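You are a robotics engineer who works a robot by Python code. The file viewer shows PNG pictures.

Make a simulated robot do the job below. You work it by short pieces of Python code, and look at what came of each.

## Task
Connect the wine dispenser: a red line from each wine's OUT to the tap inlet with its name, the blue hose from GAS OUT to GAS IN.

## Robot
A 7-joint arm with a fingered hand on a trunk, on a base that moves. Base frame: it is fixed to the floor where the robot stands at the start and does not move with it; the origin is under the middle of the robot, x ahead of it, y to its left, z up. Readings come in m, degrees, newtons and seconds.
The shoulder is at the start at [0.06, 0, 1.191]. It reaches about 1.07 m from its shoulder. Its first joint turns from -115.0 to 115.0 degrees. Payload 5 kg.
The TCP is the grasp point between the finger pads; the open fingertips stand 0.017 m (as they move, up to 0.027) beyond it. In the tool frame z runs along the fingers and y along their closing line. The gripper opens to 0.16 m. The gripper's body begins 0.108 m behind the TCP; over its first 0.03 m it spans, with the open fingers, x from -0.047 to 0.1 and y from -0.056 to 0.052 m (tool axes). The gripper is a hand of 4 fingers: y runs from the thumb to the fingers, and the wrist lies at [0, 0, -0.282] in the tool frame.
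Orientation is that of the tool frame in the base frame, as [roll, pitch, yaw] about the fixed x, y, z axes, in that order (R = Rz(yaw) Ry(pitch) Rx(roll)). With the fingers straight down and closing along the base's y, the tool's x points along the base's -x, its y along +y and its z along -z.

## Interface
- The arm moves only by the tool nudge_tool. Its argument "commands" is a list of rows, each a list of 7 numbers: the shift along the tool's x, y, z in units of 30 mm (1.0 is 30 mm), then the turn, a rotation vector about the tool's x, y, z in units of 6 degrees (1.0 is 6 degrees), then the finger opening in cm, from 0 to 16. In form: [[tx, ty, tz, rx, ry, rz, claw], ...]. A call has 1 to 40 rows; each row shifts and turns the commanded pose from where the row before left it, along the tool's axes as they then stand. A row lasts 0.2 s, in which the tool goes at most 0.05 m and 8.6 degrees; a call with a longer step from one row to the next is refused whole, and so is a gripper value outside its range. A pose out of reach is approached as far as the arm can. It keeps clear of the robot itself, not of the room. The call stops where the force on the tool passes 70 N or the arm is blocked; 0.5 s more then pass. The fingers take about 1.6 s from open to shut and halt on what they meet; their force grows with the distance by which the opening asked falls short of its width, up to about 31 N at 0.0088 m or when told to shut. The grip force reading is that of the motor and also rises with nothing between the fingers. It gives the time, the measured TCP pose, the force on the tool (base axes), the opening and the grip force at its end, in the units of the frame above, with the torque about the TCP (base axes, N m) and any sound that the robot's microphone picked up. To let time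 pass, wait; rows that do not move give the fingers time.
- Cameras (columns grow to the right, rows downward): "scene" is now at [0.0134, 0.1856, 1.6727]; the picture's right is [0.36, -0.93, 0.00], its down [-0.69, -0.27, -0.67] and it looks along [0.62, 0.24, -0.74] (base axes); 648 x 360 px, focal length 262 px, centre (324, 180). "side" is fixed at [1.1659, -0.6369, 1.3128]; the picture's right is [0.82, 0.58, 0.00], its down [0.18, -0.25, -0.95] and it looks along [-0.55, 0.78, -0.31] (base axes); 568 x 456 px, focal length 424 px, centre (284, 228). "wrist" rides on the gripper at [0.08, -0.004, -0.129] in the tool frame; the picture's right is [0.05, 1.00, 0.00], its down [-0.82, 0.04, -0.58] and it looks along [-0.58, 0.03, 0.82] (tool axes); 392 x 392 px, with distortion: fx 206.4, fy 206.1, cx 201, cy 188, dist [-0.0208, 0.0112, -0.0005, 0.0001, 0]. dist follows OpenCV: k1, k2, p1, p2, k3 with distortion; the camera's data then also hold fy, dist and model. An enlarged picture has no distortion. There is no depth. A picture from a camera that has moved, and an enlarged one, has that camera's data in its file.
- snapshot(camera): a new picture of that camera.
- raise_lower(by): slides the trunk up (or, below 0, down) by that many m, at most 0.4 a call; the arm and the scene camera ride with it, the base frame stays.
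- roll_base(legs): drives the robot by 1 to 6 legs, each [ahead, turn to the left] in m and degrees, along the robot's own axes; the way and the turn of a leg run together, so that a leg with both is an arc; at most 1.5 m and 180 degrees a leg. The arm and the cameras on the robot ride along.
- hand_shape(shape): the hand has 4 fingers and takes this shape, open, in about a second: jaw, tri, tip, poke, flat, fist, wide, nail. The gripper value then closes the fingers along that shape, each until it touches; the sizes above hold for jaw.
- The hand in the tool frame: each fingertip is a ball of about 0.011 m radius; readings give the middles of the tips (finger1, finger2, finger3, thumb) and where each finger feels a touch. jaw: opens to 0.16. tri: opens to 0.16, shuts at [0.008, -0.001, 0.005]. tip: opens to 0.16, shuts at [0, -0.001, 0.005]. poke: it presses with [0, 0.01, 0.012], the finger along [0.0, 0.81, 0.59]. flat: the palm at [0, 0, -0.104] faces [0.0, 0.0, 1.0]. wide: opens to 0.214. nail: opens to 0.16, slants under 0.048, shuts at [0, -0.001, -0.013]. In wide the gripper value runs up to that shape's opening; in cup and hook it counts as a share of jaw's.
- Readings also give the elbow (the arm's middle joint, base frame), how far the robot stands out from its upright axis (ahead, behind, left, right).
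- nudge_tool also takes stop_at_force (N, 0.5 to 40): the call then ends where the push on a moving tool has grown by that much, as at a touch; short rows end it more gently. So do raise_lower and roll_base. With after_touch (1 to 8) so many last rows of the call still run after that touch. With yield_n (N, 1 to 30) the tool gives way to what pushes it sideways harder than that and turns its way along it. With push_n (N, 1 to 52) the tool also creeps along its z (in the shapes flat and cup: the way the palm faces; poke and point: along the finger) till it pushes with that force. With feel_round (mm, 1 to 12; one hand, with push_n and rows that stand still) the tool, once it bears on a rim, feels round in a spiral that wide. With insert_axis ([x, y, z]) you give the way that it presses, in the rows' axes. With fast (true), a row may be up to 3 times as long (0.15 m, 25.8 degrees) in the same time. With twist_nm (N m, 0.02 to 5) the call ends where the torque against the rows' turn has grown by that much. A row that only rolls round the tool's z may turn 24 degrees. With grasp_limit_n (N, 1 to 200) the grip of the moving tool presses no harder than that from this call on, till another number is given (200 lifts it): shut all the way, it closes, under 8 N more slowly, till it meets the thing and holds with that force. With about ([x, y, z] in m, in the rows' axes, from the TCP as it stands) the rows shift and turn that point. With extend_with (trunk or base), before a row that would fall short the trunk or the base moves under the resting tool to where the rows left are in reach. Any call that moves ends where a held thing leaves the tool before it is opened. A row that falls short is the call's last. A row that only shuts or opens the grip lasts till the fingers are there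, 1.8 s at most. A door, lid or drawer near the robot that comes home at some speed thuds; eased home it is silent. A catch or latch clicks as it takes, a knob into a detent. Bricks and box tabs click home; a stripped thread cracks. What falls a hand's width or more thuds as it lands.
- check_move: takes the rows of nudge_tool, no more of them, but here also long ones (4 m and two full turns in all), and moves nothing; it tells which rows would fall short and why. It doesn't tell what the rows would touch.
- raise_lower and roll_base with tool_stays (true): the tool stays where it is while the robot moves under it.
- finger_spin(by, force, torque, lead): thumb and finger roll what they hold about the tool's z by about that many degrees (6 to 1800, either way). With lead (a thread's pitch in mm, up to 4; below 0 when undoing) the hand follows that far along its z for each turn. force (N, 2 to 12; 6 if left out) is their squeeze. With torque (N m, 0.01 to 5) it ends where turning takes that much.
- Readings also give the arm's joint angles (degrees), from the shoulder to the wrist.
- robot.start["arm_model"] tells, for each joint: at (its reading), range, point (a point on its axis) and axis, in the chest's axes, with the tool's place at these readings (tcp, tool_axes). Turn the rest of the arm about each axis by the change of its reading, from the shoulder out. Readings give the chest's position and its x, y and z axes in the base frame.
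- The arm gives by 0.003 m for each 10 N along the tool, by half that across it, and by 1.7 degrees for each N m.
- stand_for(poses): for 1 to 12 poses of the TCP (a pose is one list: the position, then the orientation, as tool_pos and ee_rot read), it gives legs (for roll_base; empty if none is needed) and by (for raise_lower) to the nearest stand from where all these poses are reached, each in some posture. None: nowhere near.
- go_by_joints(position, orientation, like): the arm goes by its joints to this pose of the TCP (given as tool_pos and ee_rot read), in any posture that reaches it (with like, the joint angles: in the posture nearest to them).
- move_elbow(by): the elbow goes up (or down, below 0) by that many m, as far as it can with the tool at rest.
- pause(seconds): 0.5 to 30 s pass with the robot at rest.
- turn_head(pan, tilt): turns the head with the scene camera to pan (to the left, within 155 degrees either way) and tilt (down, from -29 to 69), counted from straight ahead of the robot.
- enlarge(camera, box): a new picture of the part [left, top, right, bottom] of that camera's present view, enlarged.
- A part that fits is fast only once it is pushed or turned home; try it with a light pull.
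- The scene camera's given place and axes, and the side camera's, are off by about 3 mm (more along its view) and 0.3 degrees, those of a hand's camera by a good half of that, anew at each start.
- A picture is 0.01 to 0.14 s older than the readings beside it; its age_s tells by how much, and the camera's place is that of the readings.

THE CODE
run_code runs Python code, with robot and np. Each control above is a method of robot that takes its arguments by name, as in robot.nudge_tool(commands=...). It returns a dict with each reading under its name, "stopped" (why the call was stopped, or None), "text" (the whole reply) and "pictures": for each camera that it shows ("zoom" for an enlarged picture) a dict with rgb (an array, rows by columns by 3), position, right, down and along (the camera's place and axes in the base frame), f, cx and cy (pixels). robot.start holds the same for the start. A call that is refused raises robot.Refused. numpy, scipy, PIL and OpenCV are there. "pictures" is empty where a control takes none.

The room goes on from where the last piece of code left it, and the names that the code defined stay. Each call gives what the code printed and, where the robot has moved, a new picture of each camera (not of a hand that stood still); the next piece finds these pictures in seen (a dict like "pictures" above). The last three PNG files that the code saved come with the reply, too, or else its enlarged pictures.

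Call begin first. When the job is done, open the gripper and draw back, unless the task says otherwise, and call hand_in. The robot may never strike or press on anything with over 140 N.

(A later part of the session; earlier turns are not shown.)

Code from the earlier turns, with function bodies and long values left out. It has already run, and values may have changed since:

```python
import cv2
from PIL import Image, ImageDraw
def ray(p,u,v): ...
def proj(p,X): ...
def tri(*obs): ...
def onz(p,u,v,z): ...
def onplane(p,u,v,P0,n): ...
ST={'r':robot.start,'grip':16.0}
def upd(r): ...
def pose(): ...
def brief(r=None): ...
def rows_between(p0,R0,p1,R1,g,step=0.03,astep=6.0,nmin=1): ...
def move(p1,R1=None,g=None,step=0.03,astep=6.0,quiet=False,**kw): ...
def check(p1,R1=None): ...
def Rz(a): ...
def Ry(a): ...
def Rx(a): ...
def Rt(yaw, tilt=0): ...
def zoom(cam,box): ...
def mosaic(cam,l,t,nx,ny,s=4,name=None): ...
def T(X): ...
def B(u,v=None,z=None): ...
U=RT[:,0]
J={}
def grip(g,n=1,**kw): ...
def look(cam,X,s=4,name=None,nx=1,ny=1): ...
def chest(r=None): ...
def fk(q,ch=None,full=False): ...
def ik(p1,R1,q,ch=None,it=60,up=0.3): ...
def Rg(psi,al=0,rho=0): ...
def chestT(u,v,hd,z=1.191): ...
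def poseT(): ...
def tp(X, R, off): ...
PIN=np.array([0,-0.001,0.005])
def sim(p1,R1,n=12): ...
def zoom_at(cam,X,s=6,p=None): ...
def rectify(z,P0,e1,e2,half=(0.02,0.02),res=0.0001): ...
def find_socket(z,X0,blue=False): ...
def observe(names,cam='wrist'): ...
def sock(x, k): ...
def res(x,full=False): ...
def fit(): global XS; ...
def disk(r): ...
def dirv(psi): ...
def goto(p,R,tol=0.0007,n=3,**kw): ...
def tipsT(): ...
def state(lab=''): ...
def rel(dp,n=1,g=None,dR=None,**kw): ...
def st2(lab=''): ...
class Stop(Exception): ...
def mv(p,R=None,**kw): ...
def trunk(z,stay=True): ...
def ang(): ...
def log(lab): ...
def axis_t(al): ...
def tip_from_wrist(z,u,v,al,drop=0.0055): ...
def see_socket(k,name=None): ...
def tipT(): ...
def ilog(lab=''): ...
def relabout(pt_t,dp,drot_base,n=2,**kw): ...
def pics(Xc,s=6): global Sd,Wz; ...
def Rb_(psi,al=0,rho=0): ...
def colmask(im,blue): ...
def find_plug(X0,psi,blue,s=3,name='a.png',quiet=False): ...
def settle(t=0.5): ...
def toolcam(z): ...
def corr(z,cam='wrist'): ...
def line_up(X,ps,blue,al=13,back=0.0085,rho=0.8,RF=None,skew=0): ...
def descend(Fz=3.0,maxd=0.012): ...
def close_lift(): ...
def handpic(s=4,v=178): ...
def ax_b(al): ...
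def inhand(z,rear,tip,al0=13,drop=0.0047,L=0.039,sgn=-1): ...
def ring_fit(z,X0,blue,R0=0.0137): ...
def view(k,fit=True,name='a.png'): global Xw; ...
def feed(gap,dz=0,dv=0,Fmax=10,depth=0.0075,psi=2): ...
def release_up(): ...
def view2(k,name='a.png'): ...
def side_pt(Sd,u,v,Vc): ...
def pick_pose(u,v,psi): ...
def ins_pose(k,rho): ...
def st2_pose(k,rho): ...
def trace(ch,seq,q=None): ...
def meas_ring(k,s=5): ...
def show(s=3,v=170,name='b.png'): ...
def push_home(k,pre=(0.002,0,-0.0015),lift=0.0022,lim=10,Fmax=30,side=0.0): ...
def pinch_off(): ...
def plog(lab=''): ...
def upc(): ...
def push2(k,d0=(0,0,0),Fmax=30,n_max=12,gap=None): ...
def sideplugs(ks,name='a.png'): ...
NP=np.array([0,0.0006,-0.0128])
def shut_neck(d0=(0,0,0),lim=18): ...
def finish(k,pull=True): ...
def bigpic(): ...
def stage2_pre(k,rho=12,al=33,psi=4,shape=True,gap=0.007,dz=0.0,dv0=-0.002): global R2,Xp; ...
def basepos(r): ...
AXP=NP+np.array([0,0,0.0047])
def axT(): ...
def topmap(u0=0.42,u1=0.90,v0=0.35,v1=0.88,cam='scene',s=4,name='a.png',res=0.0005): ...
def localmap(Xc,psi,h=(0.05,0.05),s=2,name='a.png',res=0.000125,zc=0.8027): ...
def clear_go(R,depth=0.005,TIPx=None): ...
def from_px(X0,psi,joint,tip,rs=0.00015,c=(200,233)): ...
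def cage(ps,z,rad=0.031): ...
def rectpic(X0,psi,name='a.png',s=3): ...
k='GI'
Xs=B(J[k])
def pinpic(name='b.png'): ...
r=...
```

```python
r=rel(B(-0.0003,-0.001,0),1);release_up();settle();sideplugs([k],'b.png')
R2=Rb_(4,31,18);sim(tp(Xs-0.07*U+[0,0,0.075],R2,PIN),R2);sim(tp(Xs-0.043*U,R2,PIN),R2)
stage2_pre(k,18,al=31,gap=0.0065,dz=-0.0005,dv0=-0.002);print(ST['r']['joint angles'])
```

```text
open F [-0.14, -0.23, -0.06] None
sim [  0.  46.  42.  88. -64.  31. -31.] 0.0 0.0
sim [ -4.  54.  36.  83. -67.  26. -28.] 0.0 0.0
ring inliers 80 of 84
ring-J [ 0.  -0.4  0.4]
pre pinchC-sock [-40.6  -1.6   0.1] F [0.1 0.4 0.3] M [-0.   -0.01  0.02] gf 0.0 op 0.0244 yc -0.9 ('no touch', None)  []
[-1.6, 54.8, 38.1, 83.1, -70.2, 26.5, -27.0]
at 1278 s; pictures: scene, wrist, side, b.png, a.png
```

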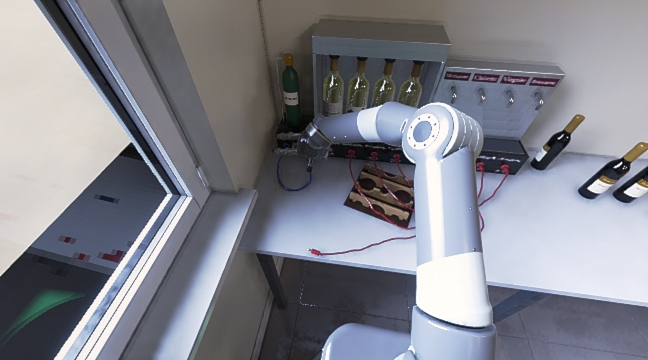

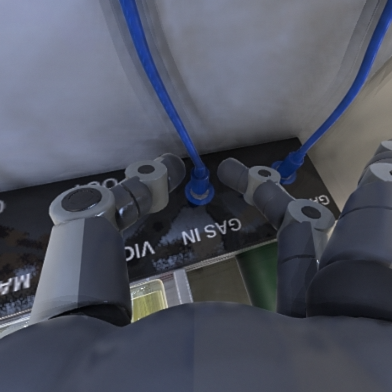

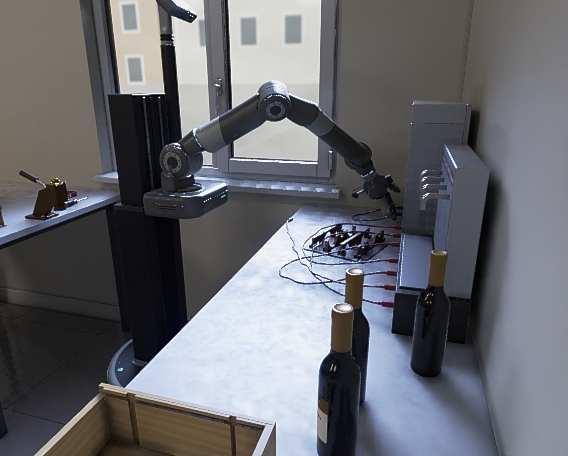

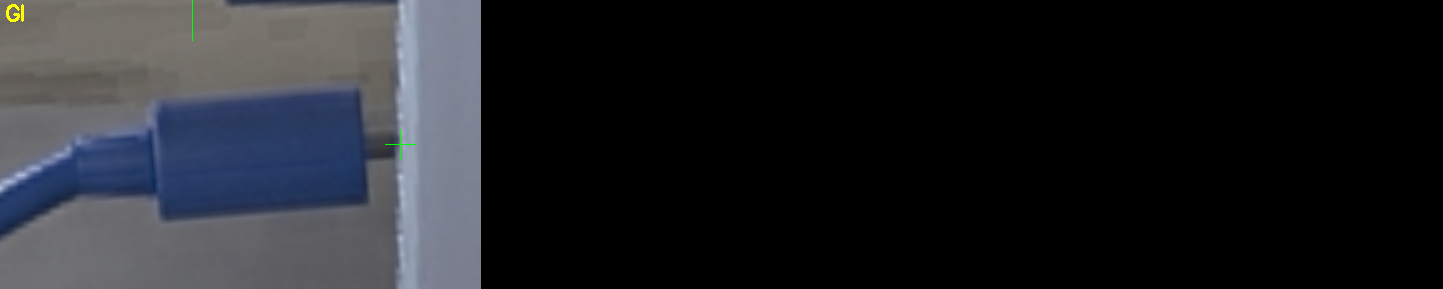

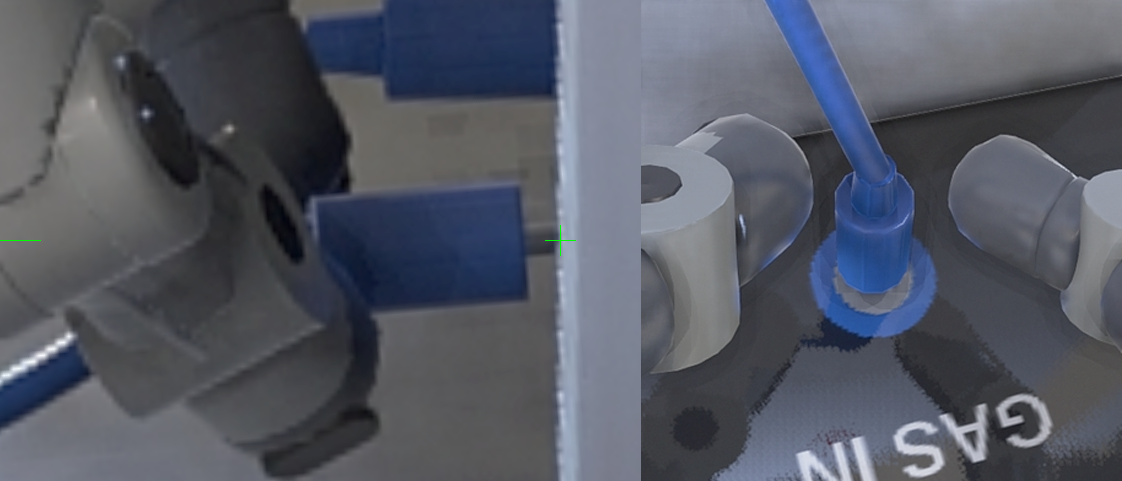

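```python
shut_neck((0.0003,-0.0004,-0.002))
r=rel(B(0.0005,0.0012,0.0028),2);settle();plog('level');print(upc()[0]);view2(k)
```

```text
shut pinchC-sock [-40.2  -3.7  -1.5] F [-2.5  0.6  0.3] M [0.   0.   0.05] gf 10.0 op 0.0055 yc -2.1 [([-5.2, -5.3, 1.1], 45), ([-2.8, 10.0, 2.0], 19)]  []
   up 0.38 [0.7, -0.3, 1.1, -0.5, 1.6, -0.3]
firm pinchC-sock [-40.1  -3.8  -1.5] F [-2.4  0.9 -0.1] M [-0.02  0.02  0.03] gf 18.2 op 0.0054 yc -1.6 [([-3.4, -6.0, 2.6], 36), ([-2.3, 9.0, 3.1], 23)]  []
level pinchC-sock [-39.7  -3.   -0.3] F [-3.8 -0.2 -1. ] M [ 0.    0.03 -0.04] gf 17.7 op 0.0054 yc -1.6 [([-2.9, -7.2, 2.0], 26), ([-2.5, 8.2, 3.8], 29)]  []
[-0.3, -2.1]
at 1284 s; pictures: scene, wrist, side, a.png
```

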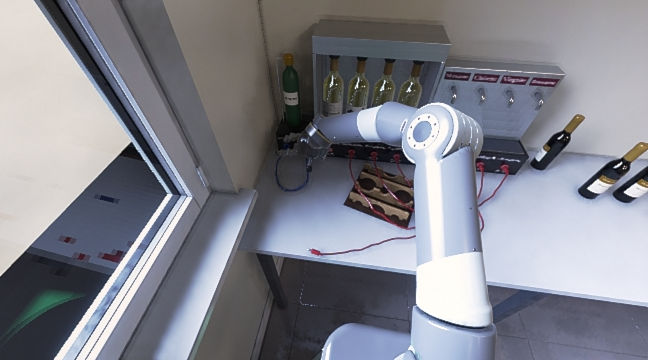

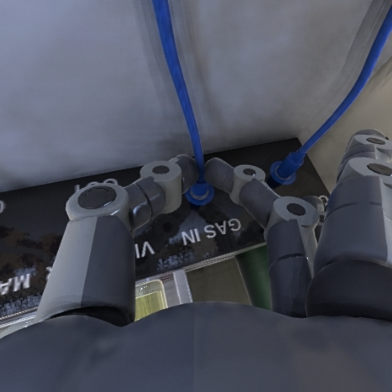

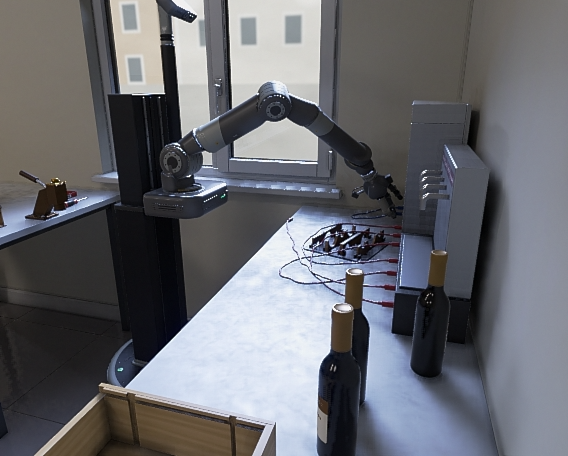

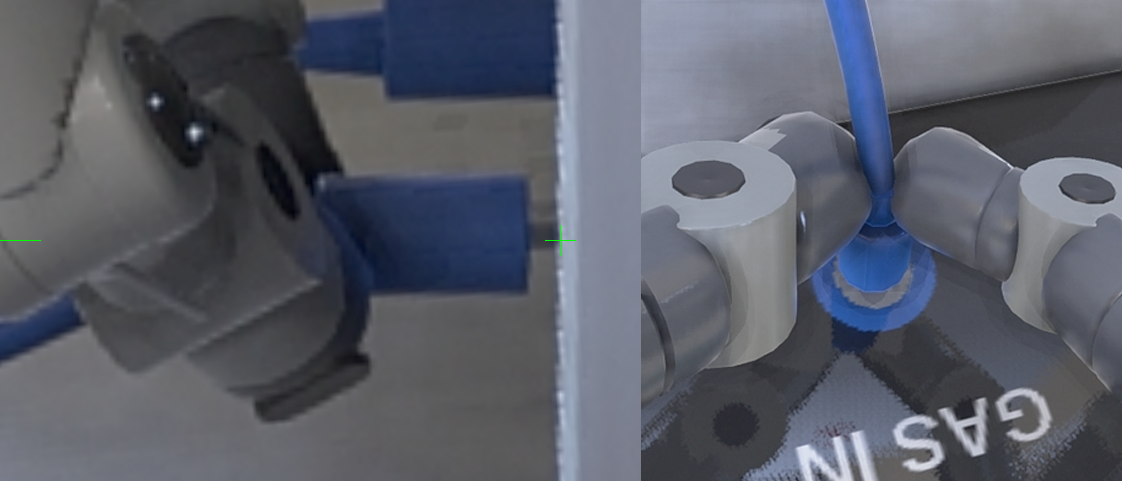

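```python
push2(k,(0,0.0004,-0.0003),gap=0.006,Fmax=24)
```

```text
0 pinchC-sock [-40.3  -1.8  -0.6] F [-6.8 -1.1 -0.5] M [-0.01  0.01  0.02] gf 18.3 op 0.0054 yc -1.6 [([-3.1, -7.2, 1.6], 26), ([-3.4, 8.0, 3.9], 33)]  []
   up [0.1, -1.7] adv -0.6
1 pinchC-sock [-38.7  -1.8  -1. ] F [-9.3 -0.7 -0.5] M [-0.01  0.03 -0.07] gf 17.9 op 0.0055 yc -1.6 [([-2.3, -7.5, 2.2], 23), ([-4.1, 6.8, 3.3], 38)]  []
   up [-0.8, -0.9] adv 1.0
2 pinchC-sock [-37.   -2.5  -0.2] F [-11.3  -0.7   0.2] M [ 0.01  0.05 -0.07] gf 18.1 op 0.0055 yc -1.6 [([-3.7, -7.4, 1.9], 29), ([-3.5, 7.8, 4.1], 35)]  []
   up [0.2, -1.9] adv 2.7
3 pinchC-sock [-35.7  -1.6  -1. ] F [-11.2  -1.8  -1. ] M [-0.04  0.1  -0.08] gf 18.5 op 0.0056 yc -1.6 [([-2.5, -6.9, 0.8], 21), ([-3.7, 7.2, 4.2], 38)]  []
   up [0.5, -1.8] adv 3.9
4 pinchC-sock [-33.   -1.9   0.5] F [-9.9 -0.5 -0.6] M [-0.03  0.05 -0.1 ] gf 18.4 op 0.0056 yc -1.6 [([-2.0, -8.1, 1.7], 18), ([-4.4, 7.4, 3.8], 38)]  []
   up [-0.5, -1.2] adv 6.6
5 pinchC-sock [-32.8  -1.7   0.4] F [-15.   -1.8  -0.5] M [-0.01  0.11 -0.09] gf 17.8 op 0.0056 yc -1.6 [([-2.5, -7.0, 1.8], 24), ([-5.8, 7.6, 4.4], 44)]  []
   up [-0.3, -1.0] adv 6.8
6 pinchC-sock [-33.2  -0.7   0.3] F [-19.2  -2.   -0.5] M [-0.04  0.14 -0.11] gf 18.2 op 0.0058 yc -1.6 [([-2.3, -6.7, 1.7], 23), ([-4.9, 6.9, 5.4], 47)]  []
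   up [-0.4, -2.3] adv 6.5
at 1288 s; pictures: scene, wrist, side, a.png
```

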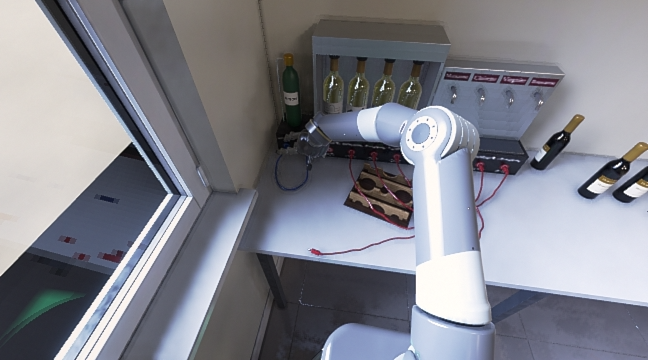

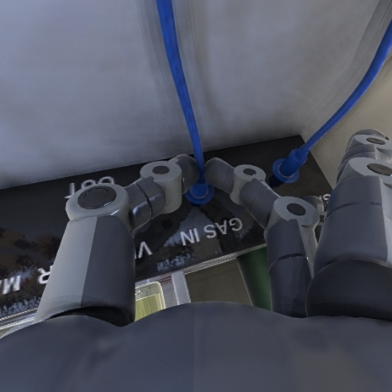

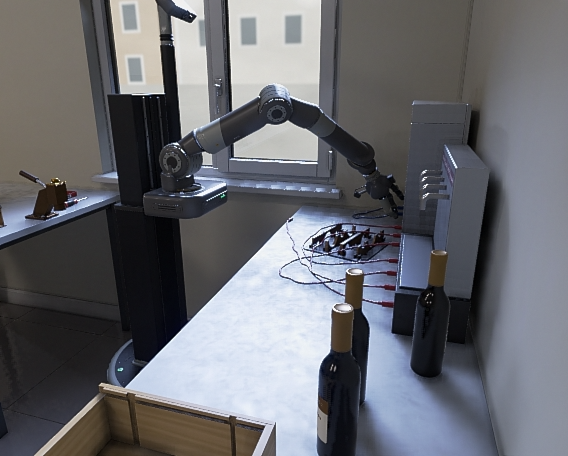

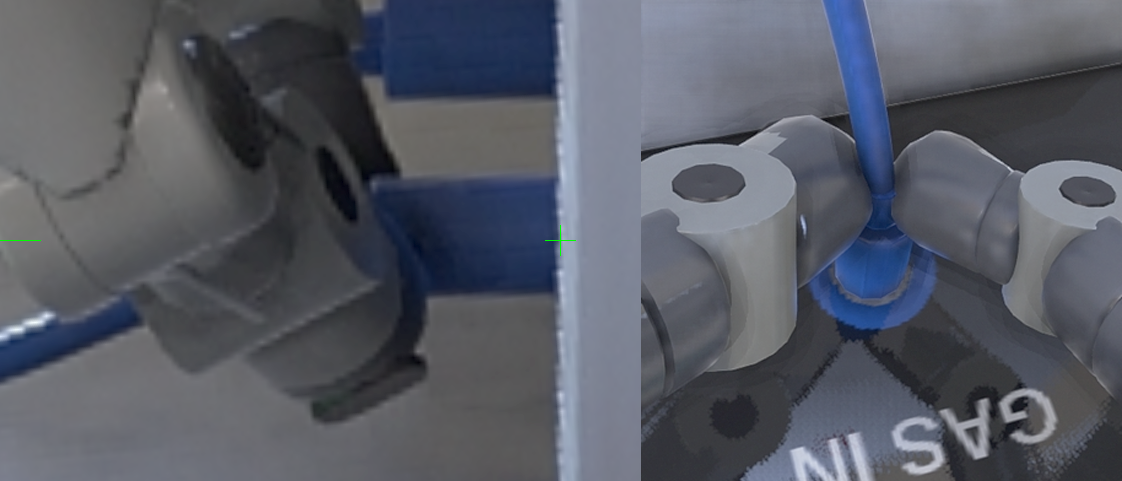

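```python
finish(k);sideplugs(['MO','GI','GO'],'b.png')
R=Rb_(15,10,5);p1=tp(B(0.68,0.62,0.98),R,PIN);sim(p1,R);mv(p1,R,step=0.02)
r=upd(robot.hand_shape(shape='nail'));r=grip(2.5)
R=Rb_(50,10,1);p1=tp(B(0.55,0.59,0.95),R,NP);sim(p1,R);mv(p1,R)
R=Rb_(78,13,1);p1=tp(B(0.46,0.588,0.868),R,NP);sim(p1,R);mv(p1,R);settle();brief()
X,ps=find_plug(B(0.461,0.597,0.8072),78,False)
```

```text
pull pinchC-sock [-34.9  -2.3   0.2] F [ 5.3 -0.1 -0.9] M [ 0.03 -0.   -0.06] gf 17.7 op 0.0055 yc -1.6 [([-1.7, -8.4, 1.4], 15), ([-2.9, 8.4, 4.1], 31)]  []
sim [ 14.  36.  58.  93. -53.  68. -73.] 0.0 0.0
sim [ 32.  31.  74. 119. -52.  56. -95.] 0.0 0.0
sim [  34.   37.   75.  135.  -60.   40. -105.] 0.0 0.0
{'stopped': None, 'tool_pos': [0.2461, 0.7085, 0.8566], 'ee_rot': [178.9, 13.0, -83.7], 'ft_force': [0.6, 0.4, -1.4], 'wrist_torque': [0.01, 0.01, 0.0], 'opening': 0.0252, 'gripper_force': 0.1, 'joint angles': [33.7, 36.9, 74.4, 134.3, -59.2, 40.4, -104.8], 'elbow': [0.2467, 0.336, 1.3772]}
plug [0.4534 0.5994 0.8072] psi 77.2 w 14.5 len 33.6
at 1304 s; pictures: scene, wrist, side, b.png, a.png
```

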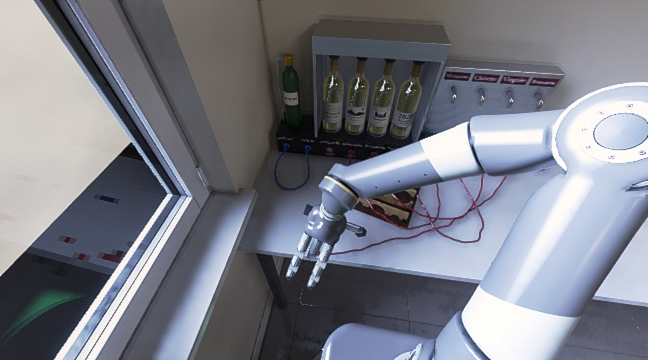

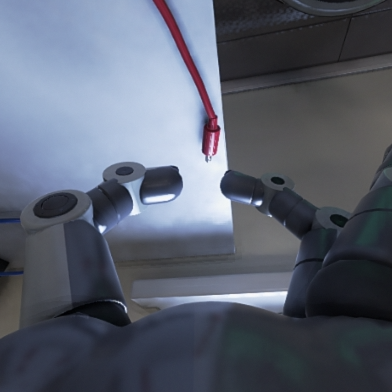

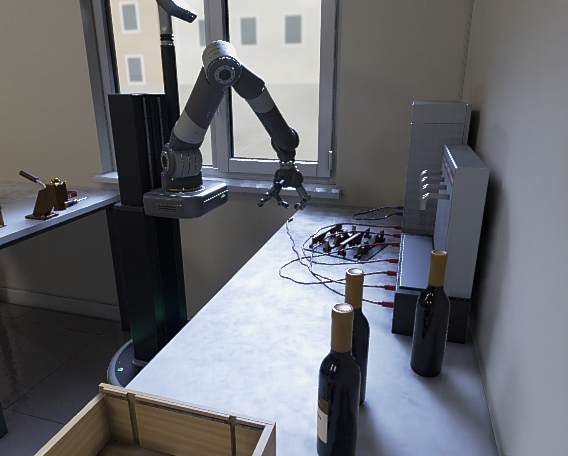

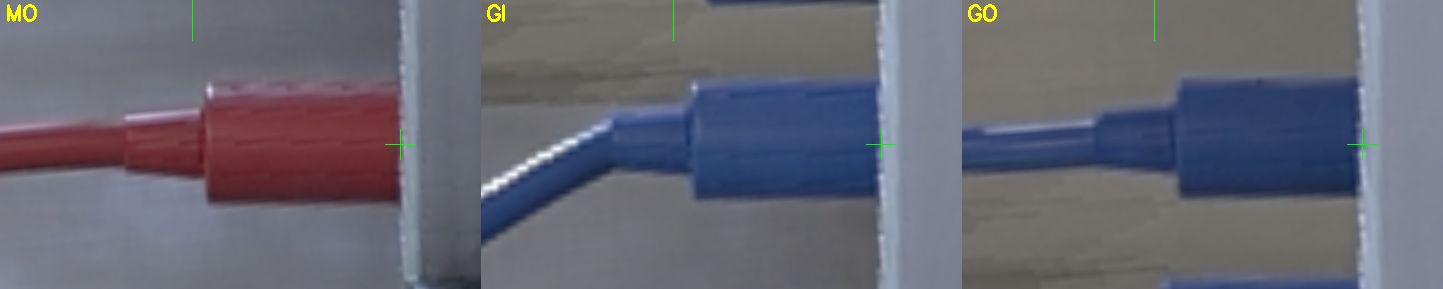

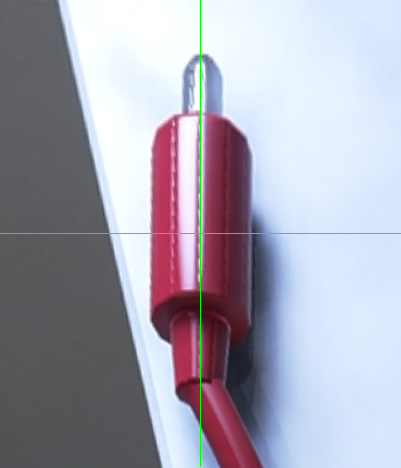

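```python
X,ps=line_up(X,ps,False,al=14,rho=1.8,back=0.009,skew=2)
r=grip(1.8);r=rel(0.0008*dirv(ps-90),1);settle();z=show(name='c.png')
descend(2.5);z=show(name='b.png')
```

```text
plug [0.4541 0.6012 0.8072] psi 76.7 w 15.0 len 36.6
plug [0.4536 0.5998 0.8072] psi 77.3 w 14.7 len 36.8
residual mm [-3.5  0.2]
down F [0.6, -0.4, 3.2] op 0.018 gf 0.0 z [ 6.2 11.6 24.5 12.4] tips [0.0005, 0.0194, -0.0119] [0.0008, -0.0212, -0.0145] touch [None, None, None, [0.0081, -0.015, -0.0025]]
at 1311 s; pictures: scene, wrist, side, a.png, c.png, b.png
```

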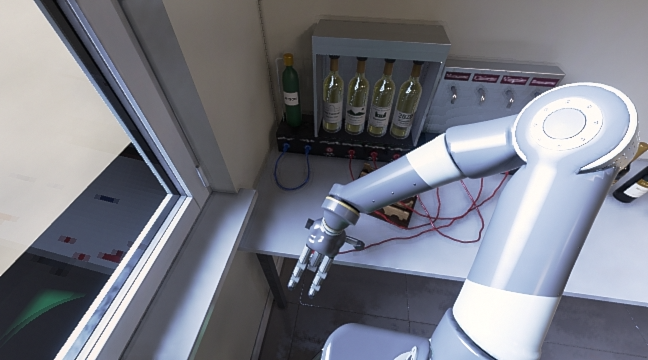

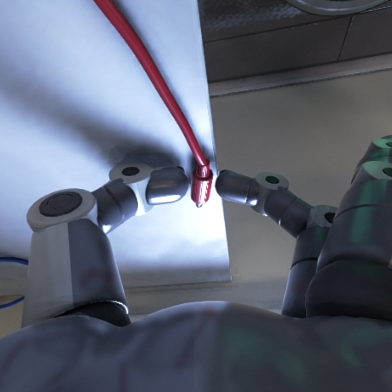

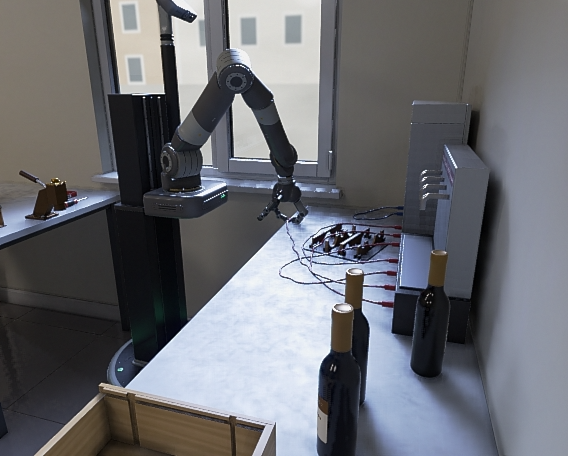

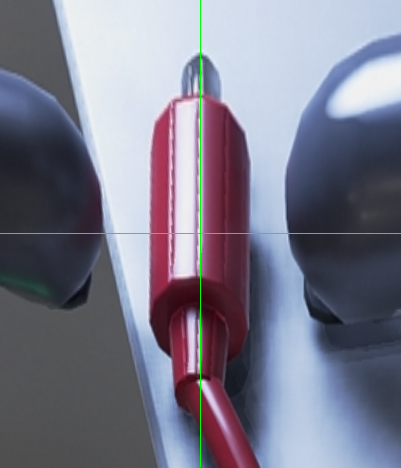

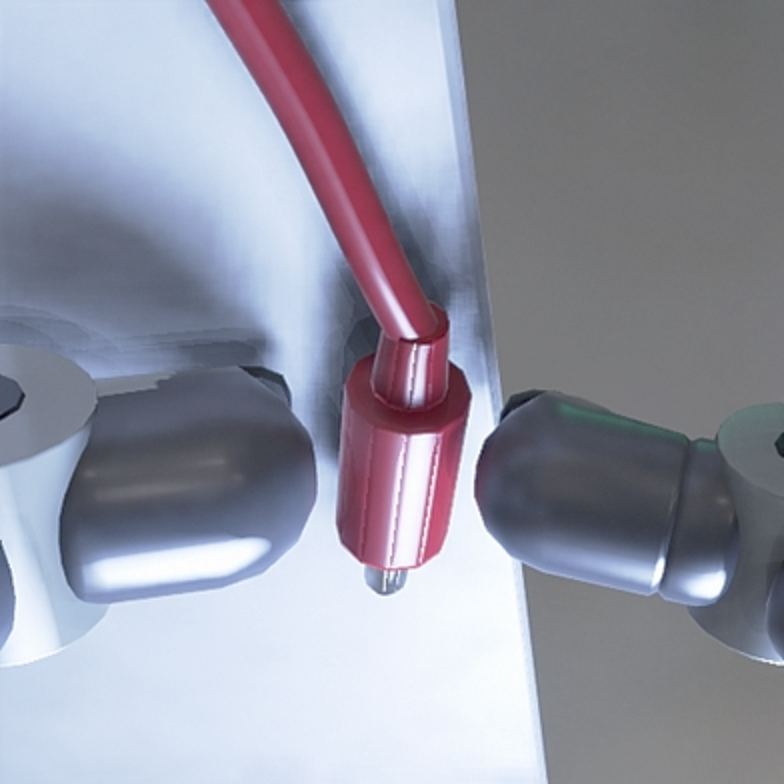

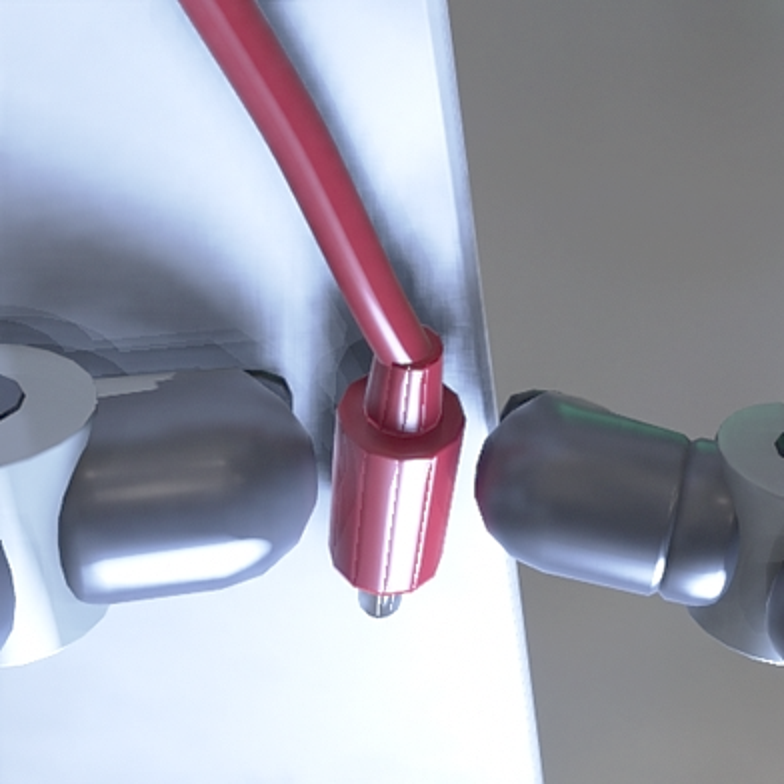

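```python
close_lift(); z=bigpic()
```

```text
shut t 1311.9 op 0.0097 gf 5.3 F [-0.4, -0.2, 1.0] [12.5 14.1] [([-0.2, -7.7, 1.6], 12), ([2.4, 9.4, 5.8], 34)]
lift t 1313.2 op 0.0088 gf 5.2 F [-0.6, 0.4, -0.7] [42.  43.6] [([0.4, -7.7, 2.9], 21), ([1.8, 9.9, 4.8], 27)]
full t 1314.3 op 0.0064 gf 14.3 F [-0.2, -0.2, -0.3] [41.8 42.8] [([1.1, -5.9, 1.4], 17), ([-0.5, 10.1, 4.3], 23)]
wait t 1315.8 op 0.0064 gf 13.9 F [-0.1, -0.7, -0.7] [41.8 42.8] [([0.6, -6.7, 2.2], 19), ([0.4, 9.4, 4.7], 27)]
at 1316 s; pictures: scene, wrist, side, b.png, a.png
```

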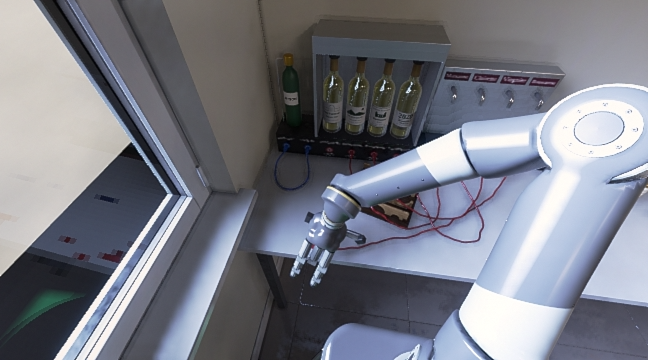

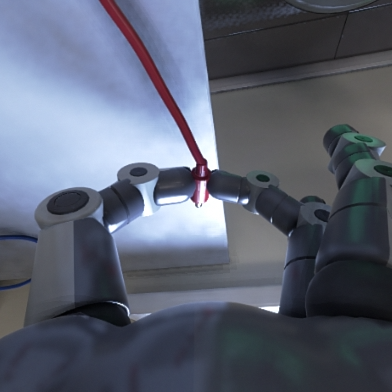

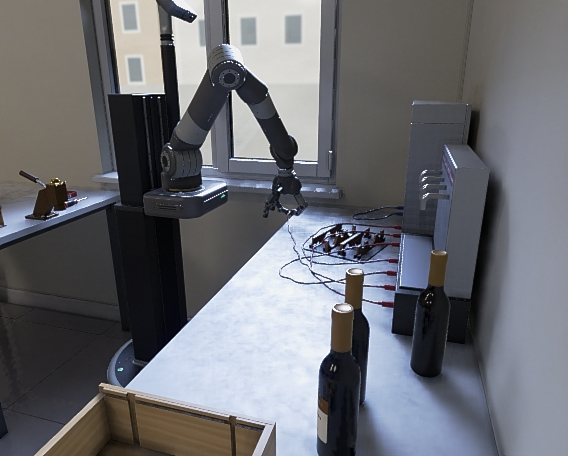

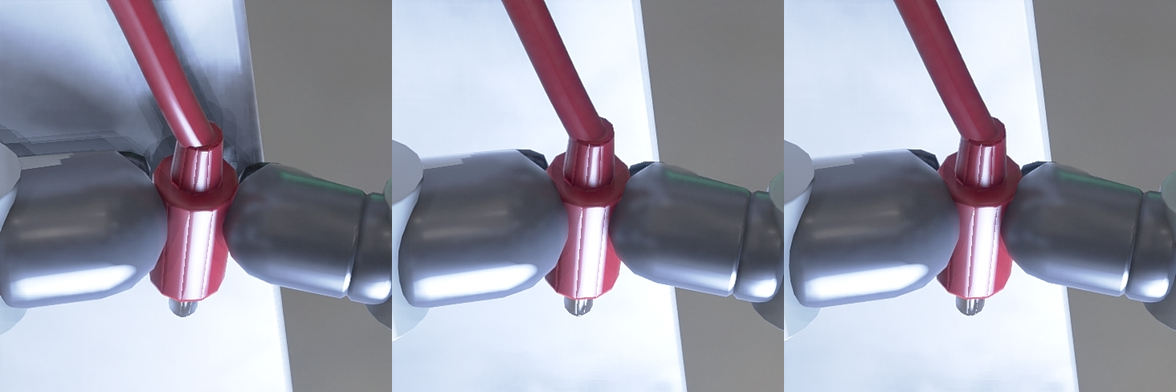

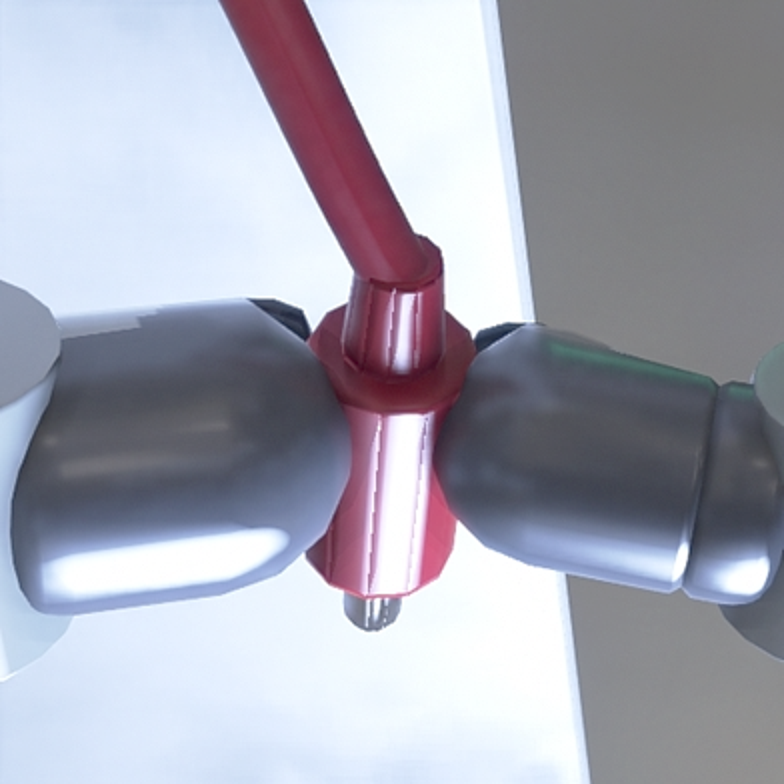

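```python
import inspect
TIP,al=inhand(z,(196,177),(185,310),al0=14)
print(TIP,al)
p,R=pose(); print(T(p), T(PIN if False else p))
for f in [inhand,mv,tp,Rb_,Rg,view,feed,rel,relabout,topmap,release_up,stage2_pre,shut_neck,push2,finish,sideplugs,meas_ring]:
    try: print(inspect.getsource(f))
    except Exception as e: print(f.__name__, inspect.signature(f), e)
```

```text
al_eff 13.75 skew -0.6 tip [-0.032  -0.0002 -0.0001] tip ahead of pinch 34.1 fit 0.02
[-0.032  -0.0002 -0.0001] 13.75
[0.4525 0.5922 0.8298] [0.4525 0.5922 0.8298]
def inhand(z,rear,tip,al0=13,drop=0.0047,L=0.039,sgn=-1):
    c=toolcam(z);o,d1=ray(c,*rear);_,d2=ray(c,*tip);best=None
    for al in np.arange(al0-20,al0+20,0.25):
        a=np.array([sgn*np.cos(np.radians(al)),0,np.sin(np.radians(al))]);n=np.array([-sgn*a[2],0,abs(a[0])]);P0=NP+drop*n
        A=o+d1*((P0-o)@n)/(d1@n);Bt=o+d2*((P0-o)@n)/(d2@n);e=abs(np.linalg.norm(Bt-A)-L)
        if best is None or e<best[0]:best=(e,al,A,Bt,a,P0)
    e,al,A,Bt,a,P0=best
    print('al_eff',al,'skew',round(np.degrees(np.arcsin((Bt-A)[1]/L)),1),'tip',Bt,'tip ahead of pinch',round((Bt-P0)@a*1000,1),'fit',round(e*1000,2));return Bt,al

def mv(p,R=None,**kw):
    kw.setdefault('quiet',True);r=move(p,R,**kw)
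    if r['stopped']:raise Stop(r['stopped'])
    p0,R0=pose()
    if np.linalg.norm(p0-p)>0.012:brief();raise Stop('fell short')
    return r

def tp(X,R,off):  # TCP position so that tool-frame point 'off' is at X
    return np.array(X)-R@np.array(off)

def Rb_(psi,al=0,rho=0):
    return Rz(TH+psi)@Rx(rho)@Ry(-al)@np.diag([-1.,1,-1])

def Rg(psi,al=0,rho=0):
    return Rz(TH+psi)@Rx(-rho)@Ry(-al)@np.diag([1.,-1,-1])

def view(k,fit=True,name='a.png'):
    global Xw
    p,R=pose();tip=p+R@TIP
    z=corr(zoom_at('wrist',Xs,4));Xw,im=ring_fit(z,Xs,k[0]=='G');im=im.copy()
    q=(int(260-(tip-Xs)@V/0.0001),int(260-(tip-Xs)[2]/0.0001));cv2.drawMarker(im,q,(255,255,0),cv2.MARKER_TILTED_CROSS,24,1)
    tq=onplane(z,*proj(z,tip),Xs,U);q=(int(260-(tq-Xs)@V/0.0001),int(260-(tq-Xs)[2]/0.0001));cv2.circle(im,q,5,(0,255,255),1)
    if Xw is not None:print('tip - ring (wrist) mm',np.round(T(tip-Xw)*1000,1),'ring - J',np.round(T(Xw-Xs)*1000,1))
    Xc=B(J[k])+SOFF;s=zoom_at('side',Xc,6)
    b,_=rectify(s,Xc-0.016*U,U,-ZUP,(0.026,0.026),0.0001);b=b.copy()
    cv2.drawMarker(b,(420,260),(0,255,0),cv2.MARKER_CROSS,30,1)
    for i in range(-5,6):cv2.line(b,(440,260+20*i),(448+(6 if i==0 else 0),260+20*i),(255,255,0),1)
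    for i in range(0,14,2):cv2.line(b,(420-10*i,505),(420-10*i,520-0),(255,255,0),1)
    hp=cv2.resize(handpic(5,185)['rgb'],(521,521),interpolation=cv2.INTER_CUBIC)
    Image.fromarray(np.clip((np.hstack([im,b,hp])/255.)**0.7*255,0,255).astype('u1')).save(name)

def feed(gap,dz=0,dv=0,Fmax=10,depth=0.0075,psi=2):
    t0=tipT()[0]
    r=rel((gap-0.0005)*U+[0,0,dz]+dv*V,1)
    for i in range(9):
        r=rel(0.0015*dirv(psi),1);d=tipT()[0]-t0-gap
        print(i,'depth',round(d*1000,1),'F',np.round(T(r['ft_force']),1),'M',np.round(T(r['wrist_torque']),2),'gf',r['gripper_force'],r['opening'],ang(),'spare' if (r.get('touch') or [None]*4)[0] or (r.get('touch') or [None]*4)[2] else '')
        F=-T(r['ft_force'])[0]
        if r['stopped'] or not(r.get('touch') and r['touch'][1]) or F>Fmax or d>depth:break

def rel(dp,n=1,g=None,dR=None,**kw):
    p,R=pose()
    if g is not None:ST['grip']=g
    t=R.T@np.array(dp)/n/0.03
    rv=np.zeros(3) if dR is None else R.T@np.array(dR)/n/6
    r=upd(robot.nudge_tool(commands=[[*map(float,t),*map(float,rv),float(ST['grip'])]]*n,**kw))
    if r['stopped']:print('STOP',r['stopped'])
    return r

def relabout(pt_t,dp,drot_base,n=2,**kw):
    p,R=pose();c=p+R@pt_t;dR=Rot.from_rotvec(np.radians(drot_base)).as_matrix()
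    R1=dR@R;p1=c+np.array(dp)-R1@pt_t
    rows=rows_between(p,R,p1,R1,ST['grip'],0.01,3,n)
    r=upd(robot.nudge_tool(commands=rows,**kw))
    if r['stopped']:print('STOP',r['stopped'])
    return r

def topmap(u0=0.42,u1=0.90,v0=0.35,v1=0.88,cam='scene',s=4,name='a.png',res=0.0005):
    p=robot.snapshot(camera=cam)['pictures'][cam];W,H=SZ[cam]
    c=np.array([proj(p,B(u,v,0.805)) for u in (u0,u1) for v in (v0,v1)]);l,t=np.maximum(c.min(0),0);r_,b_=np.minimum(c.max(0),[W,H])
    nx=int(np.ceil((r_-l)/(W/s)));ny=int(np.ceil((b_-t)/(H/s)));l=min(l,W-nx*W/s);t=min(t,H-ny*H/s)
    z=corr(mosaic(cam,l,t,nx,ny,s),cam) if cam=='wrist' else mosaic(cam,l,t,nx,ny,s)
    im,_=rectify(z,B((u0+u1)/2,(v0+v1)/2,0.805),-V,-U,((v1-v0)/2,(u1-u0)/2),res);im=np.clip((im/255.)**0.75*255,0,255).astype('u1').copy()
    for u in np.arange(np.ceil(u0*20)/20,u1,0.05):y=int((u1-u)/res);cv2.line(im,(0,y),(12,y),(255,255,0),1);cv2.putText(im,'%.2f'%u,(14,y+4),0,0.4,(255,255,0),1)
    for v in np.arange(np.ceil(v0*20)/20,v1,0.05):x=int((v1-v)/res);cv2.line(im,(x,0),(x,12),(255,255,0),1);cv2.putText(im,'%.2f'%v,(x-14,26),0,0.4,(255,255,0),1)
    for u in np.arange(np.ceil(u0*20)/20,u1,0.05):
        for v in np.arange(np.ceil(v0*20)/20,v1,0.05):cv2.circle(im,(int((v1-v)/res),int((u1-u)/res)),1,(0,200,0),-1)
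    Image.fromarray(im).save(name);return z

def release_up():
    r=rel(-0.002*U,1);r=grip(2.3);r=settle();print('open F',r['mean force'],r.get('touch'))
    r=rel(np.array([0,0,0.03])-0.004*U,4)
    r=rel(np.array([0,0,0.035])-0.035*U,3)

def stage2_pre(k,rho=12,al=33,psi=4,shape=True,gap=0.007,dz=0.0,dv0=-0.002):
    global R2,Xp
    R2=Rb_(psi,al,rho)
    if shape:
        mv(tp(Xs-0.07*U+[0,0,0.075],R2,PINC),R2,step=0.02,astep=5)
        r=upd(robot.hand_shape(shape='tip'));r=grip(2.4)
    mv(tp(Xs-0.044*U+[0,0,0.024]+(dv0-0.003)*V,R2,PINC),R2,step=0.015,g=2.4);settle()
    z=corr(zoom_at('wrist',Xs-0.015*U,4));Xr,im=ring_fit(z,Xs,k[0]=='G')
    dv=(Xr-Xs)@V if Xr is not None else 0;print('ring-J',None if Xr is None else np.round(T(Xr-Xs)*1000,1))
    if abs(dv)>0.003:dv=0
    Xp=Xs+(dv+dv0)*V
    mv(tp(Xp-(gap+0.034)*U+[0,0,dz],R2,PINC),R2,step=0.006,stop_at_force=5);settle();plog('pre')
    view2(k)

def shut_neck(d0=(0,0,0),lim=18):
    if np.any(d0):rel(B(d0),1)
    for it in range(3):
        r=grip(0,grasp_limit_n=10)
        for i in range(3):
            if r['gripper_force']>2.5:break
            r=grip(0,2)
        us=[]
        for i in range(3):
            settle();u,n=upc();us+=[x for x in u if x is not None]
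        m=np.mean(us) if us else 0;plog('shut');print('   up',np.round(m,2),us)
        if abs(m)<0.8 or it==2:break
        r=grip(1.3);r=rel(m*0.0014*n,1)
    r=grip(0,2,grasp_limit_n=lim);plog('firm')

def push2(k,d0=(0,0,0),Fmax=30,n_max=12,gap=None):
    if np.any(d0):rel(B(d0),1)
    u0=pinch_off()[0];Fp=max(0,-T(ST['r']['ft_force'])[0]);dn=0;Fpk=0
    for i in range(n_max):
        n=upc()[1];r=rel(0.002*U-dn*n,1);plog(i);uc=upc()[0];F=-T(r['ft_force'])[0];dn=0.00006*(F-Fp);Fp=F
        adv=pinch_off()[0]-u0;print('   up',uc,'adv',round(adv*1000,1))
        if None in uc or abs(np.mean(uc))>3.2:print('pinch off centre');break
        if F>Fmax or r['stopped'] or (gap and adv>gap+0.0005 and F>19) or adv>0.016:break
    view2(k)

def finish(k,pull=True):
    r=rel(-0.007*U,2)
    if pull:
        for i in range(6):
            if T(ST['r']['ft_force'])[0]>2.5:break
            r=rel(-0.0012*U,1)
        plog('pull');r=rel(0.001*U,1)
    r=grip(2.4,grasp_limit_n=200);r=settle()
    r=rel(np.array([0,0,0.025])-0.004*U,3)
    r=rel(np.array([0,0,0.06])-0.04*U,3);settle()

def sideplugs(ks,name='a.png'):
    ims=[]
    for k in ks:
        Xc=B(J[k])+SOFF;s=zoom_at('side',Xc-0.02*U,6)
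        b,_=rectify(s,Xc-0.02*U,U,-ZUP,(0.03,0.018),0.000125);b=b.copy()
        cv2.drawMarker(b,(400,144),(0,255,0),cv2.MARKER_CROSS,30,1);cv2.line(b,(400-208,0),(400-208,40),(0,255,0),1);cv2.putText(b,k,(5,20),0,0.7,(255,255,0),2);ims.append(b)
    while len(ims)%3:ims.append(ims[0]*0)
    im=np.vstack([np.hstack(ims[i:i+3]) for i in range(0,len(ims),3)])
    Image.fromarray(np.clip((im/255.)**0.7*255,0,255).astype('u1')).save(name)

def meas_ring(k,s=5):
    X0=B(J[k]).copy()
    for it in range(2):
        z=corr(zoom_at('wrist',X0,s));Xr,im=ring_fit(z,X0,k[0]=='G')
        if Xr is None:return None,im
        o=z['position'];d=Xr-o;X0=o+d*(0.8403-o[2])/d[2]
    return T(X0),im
at 1316 s; pictures: none, as the robot has not moved
```

```python
p,R=pose()
print(T(p+R@NP))
mv(tp(B(0.48,0.575,0.90),R,NP),R,step=0.008,astep=4); settle()
z=topmap(0.42,0.92,-0.15,0.70,res=0.0008,s=3)
```

```text
[0.4518 0.5892 0.8422]
at 1318 s; pictures: scene, wrist, side, a.png
```

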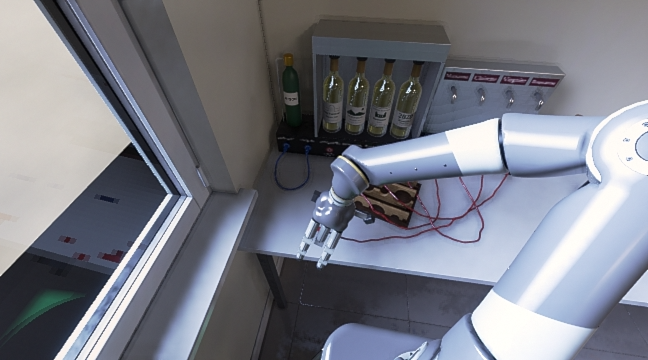

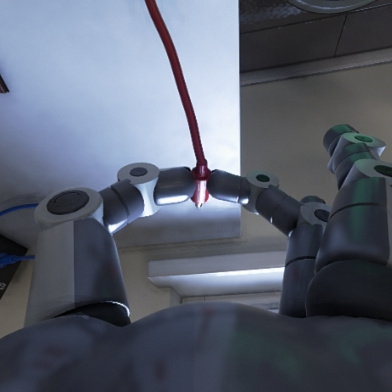

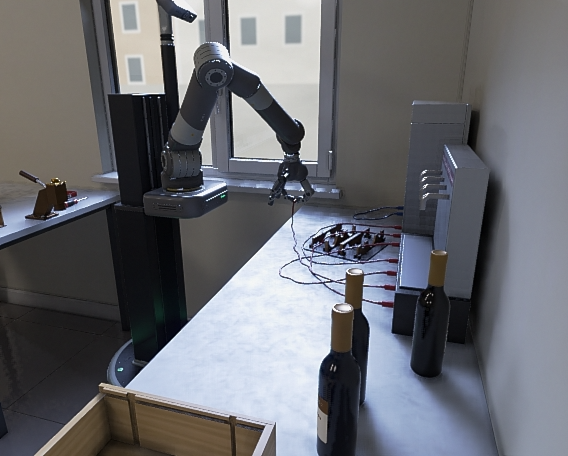

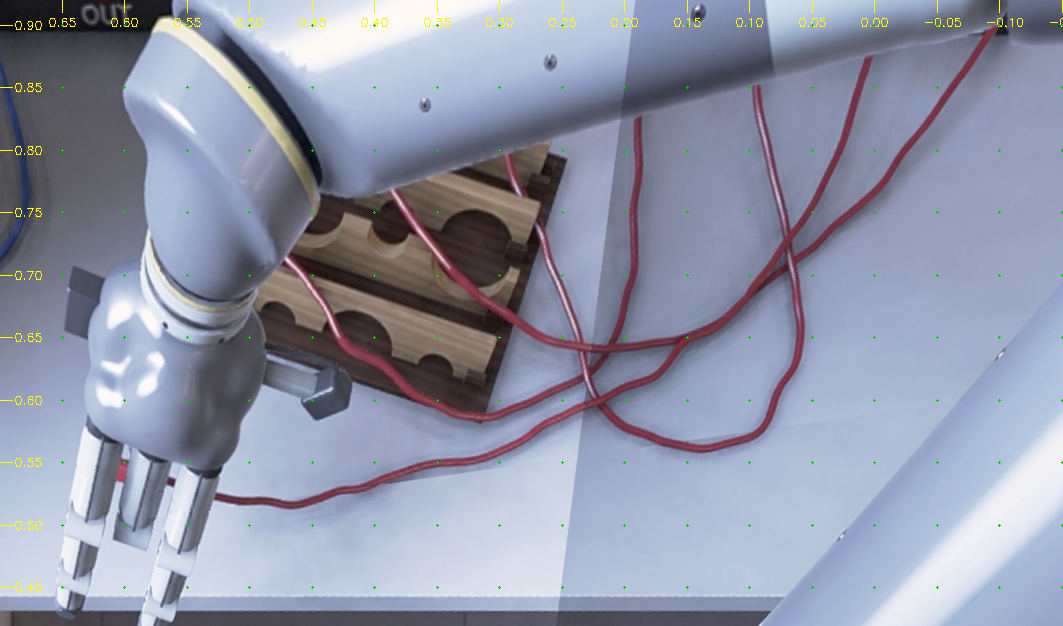

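```python
z=topmap(0.54,0.80,0.0,0.32,res=0.0003,s=6)
look('side',B(0.66,0.13,0.81),5,'b.png',2,1) if False else None
s=zoom_at('side',B(0.68,0.10,0.805),5); Image.fromarray(cv2.resize(s['rgb'],None,fx=1.6,fy=1.6,interpolation=cv2.INTER_CUBIC)).save('b.png')
```

```text
at 1318 s; pictures: a.png, b.png
```

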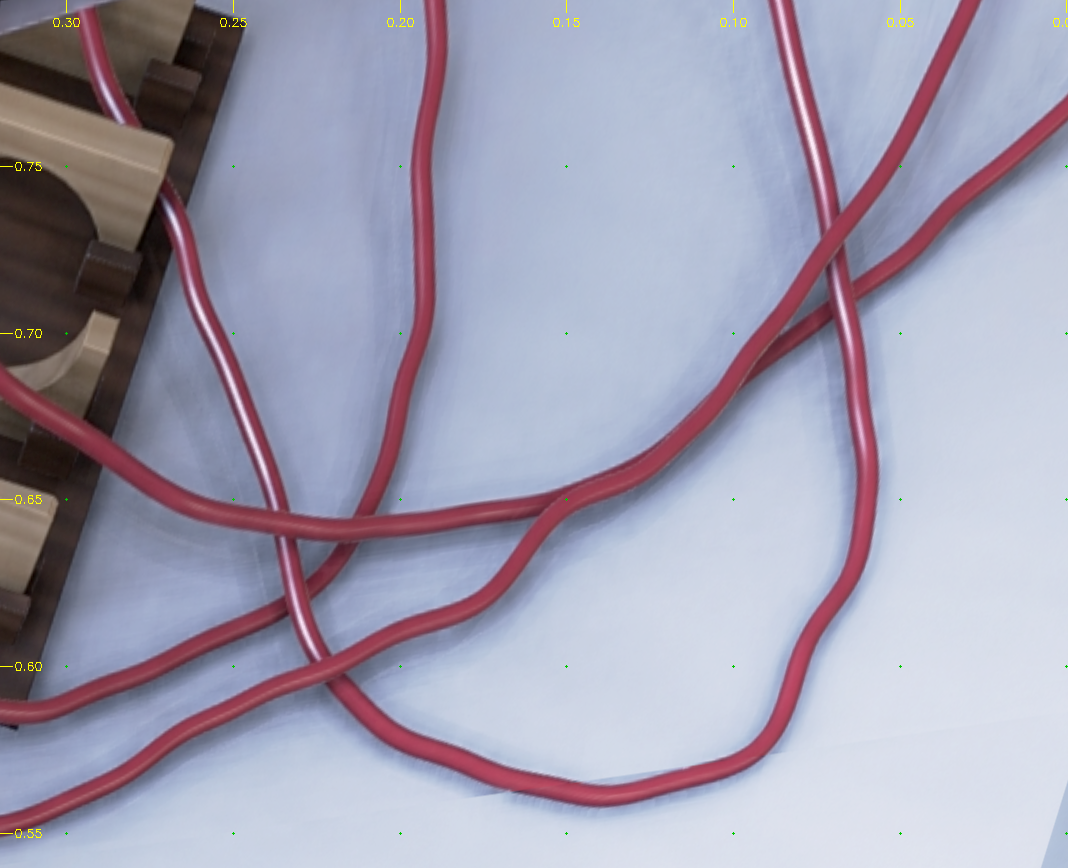

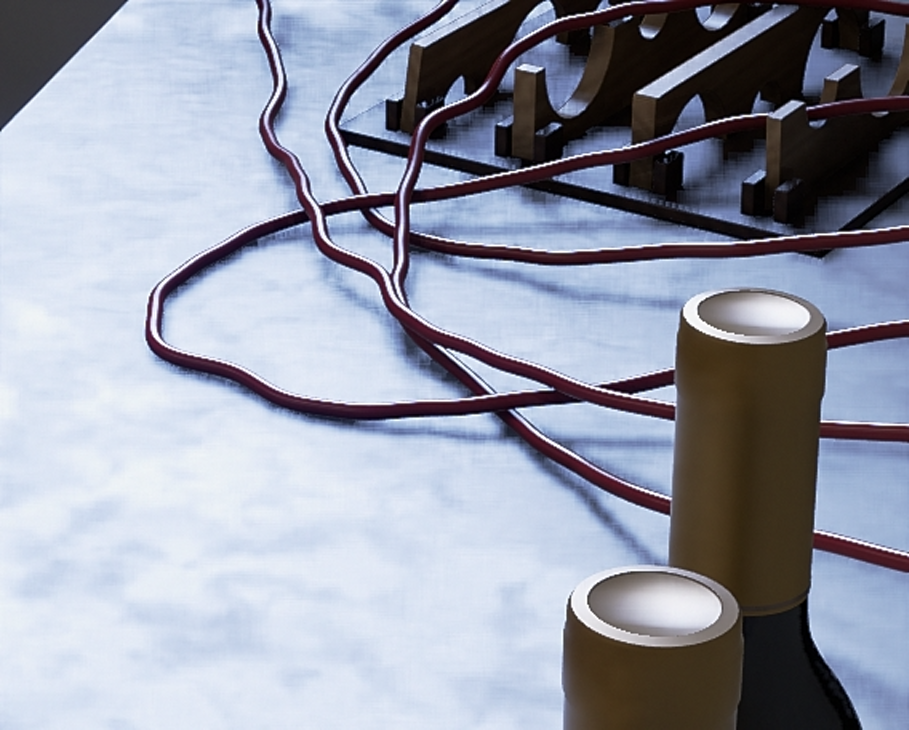

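```python
k='VO'; Xs=B(J[k]); Ri=Rb_(9,16,17)
R1=Rb_(70,14,5); r=mv(tp(B(0.52,0.53,1.04),R1,NP),R1,step=0.01,astep=4); print(np.round(T(r['ft_force']),1), r['opening'])
R1=Rb_(60,14,8); r=mv(tp(B(0.56,0.47,1.16),R1,NP),R1,step=0.01,astep=4); r=settle(); print(r['mean force'], r['opening'], r['gripper_force'])
s=zoom_at('side',B(0.66,0.30,0.95),2); Image.fromarray(cv2.resize(s['rgb'],None,fx=1.6,fy=1.6,interpolation=cv2.INTER_CUBIC)).save('b.png')
```

```text
[-0.3 -0.1 -0.6] 0.0064
[0.36, -0.66, -0.5] 0.0061 14.1
at 1326 s; pictures: scene, wrist, side, b.png
```

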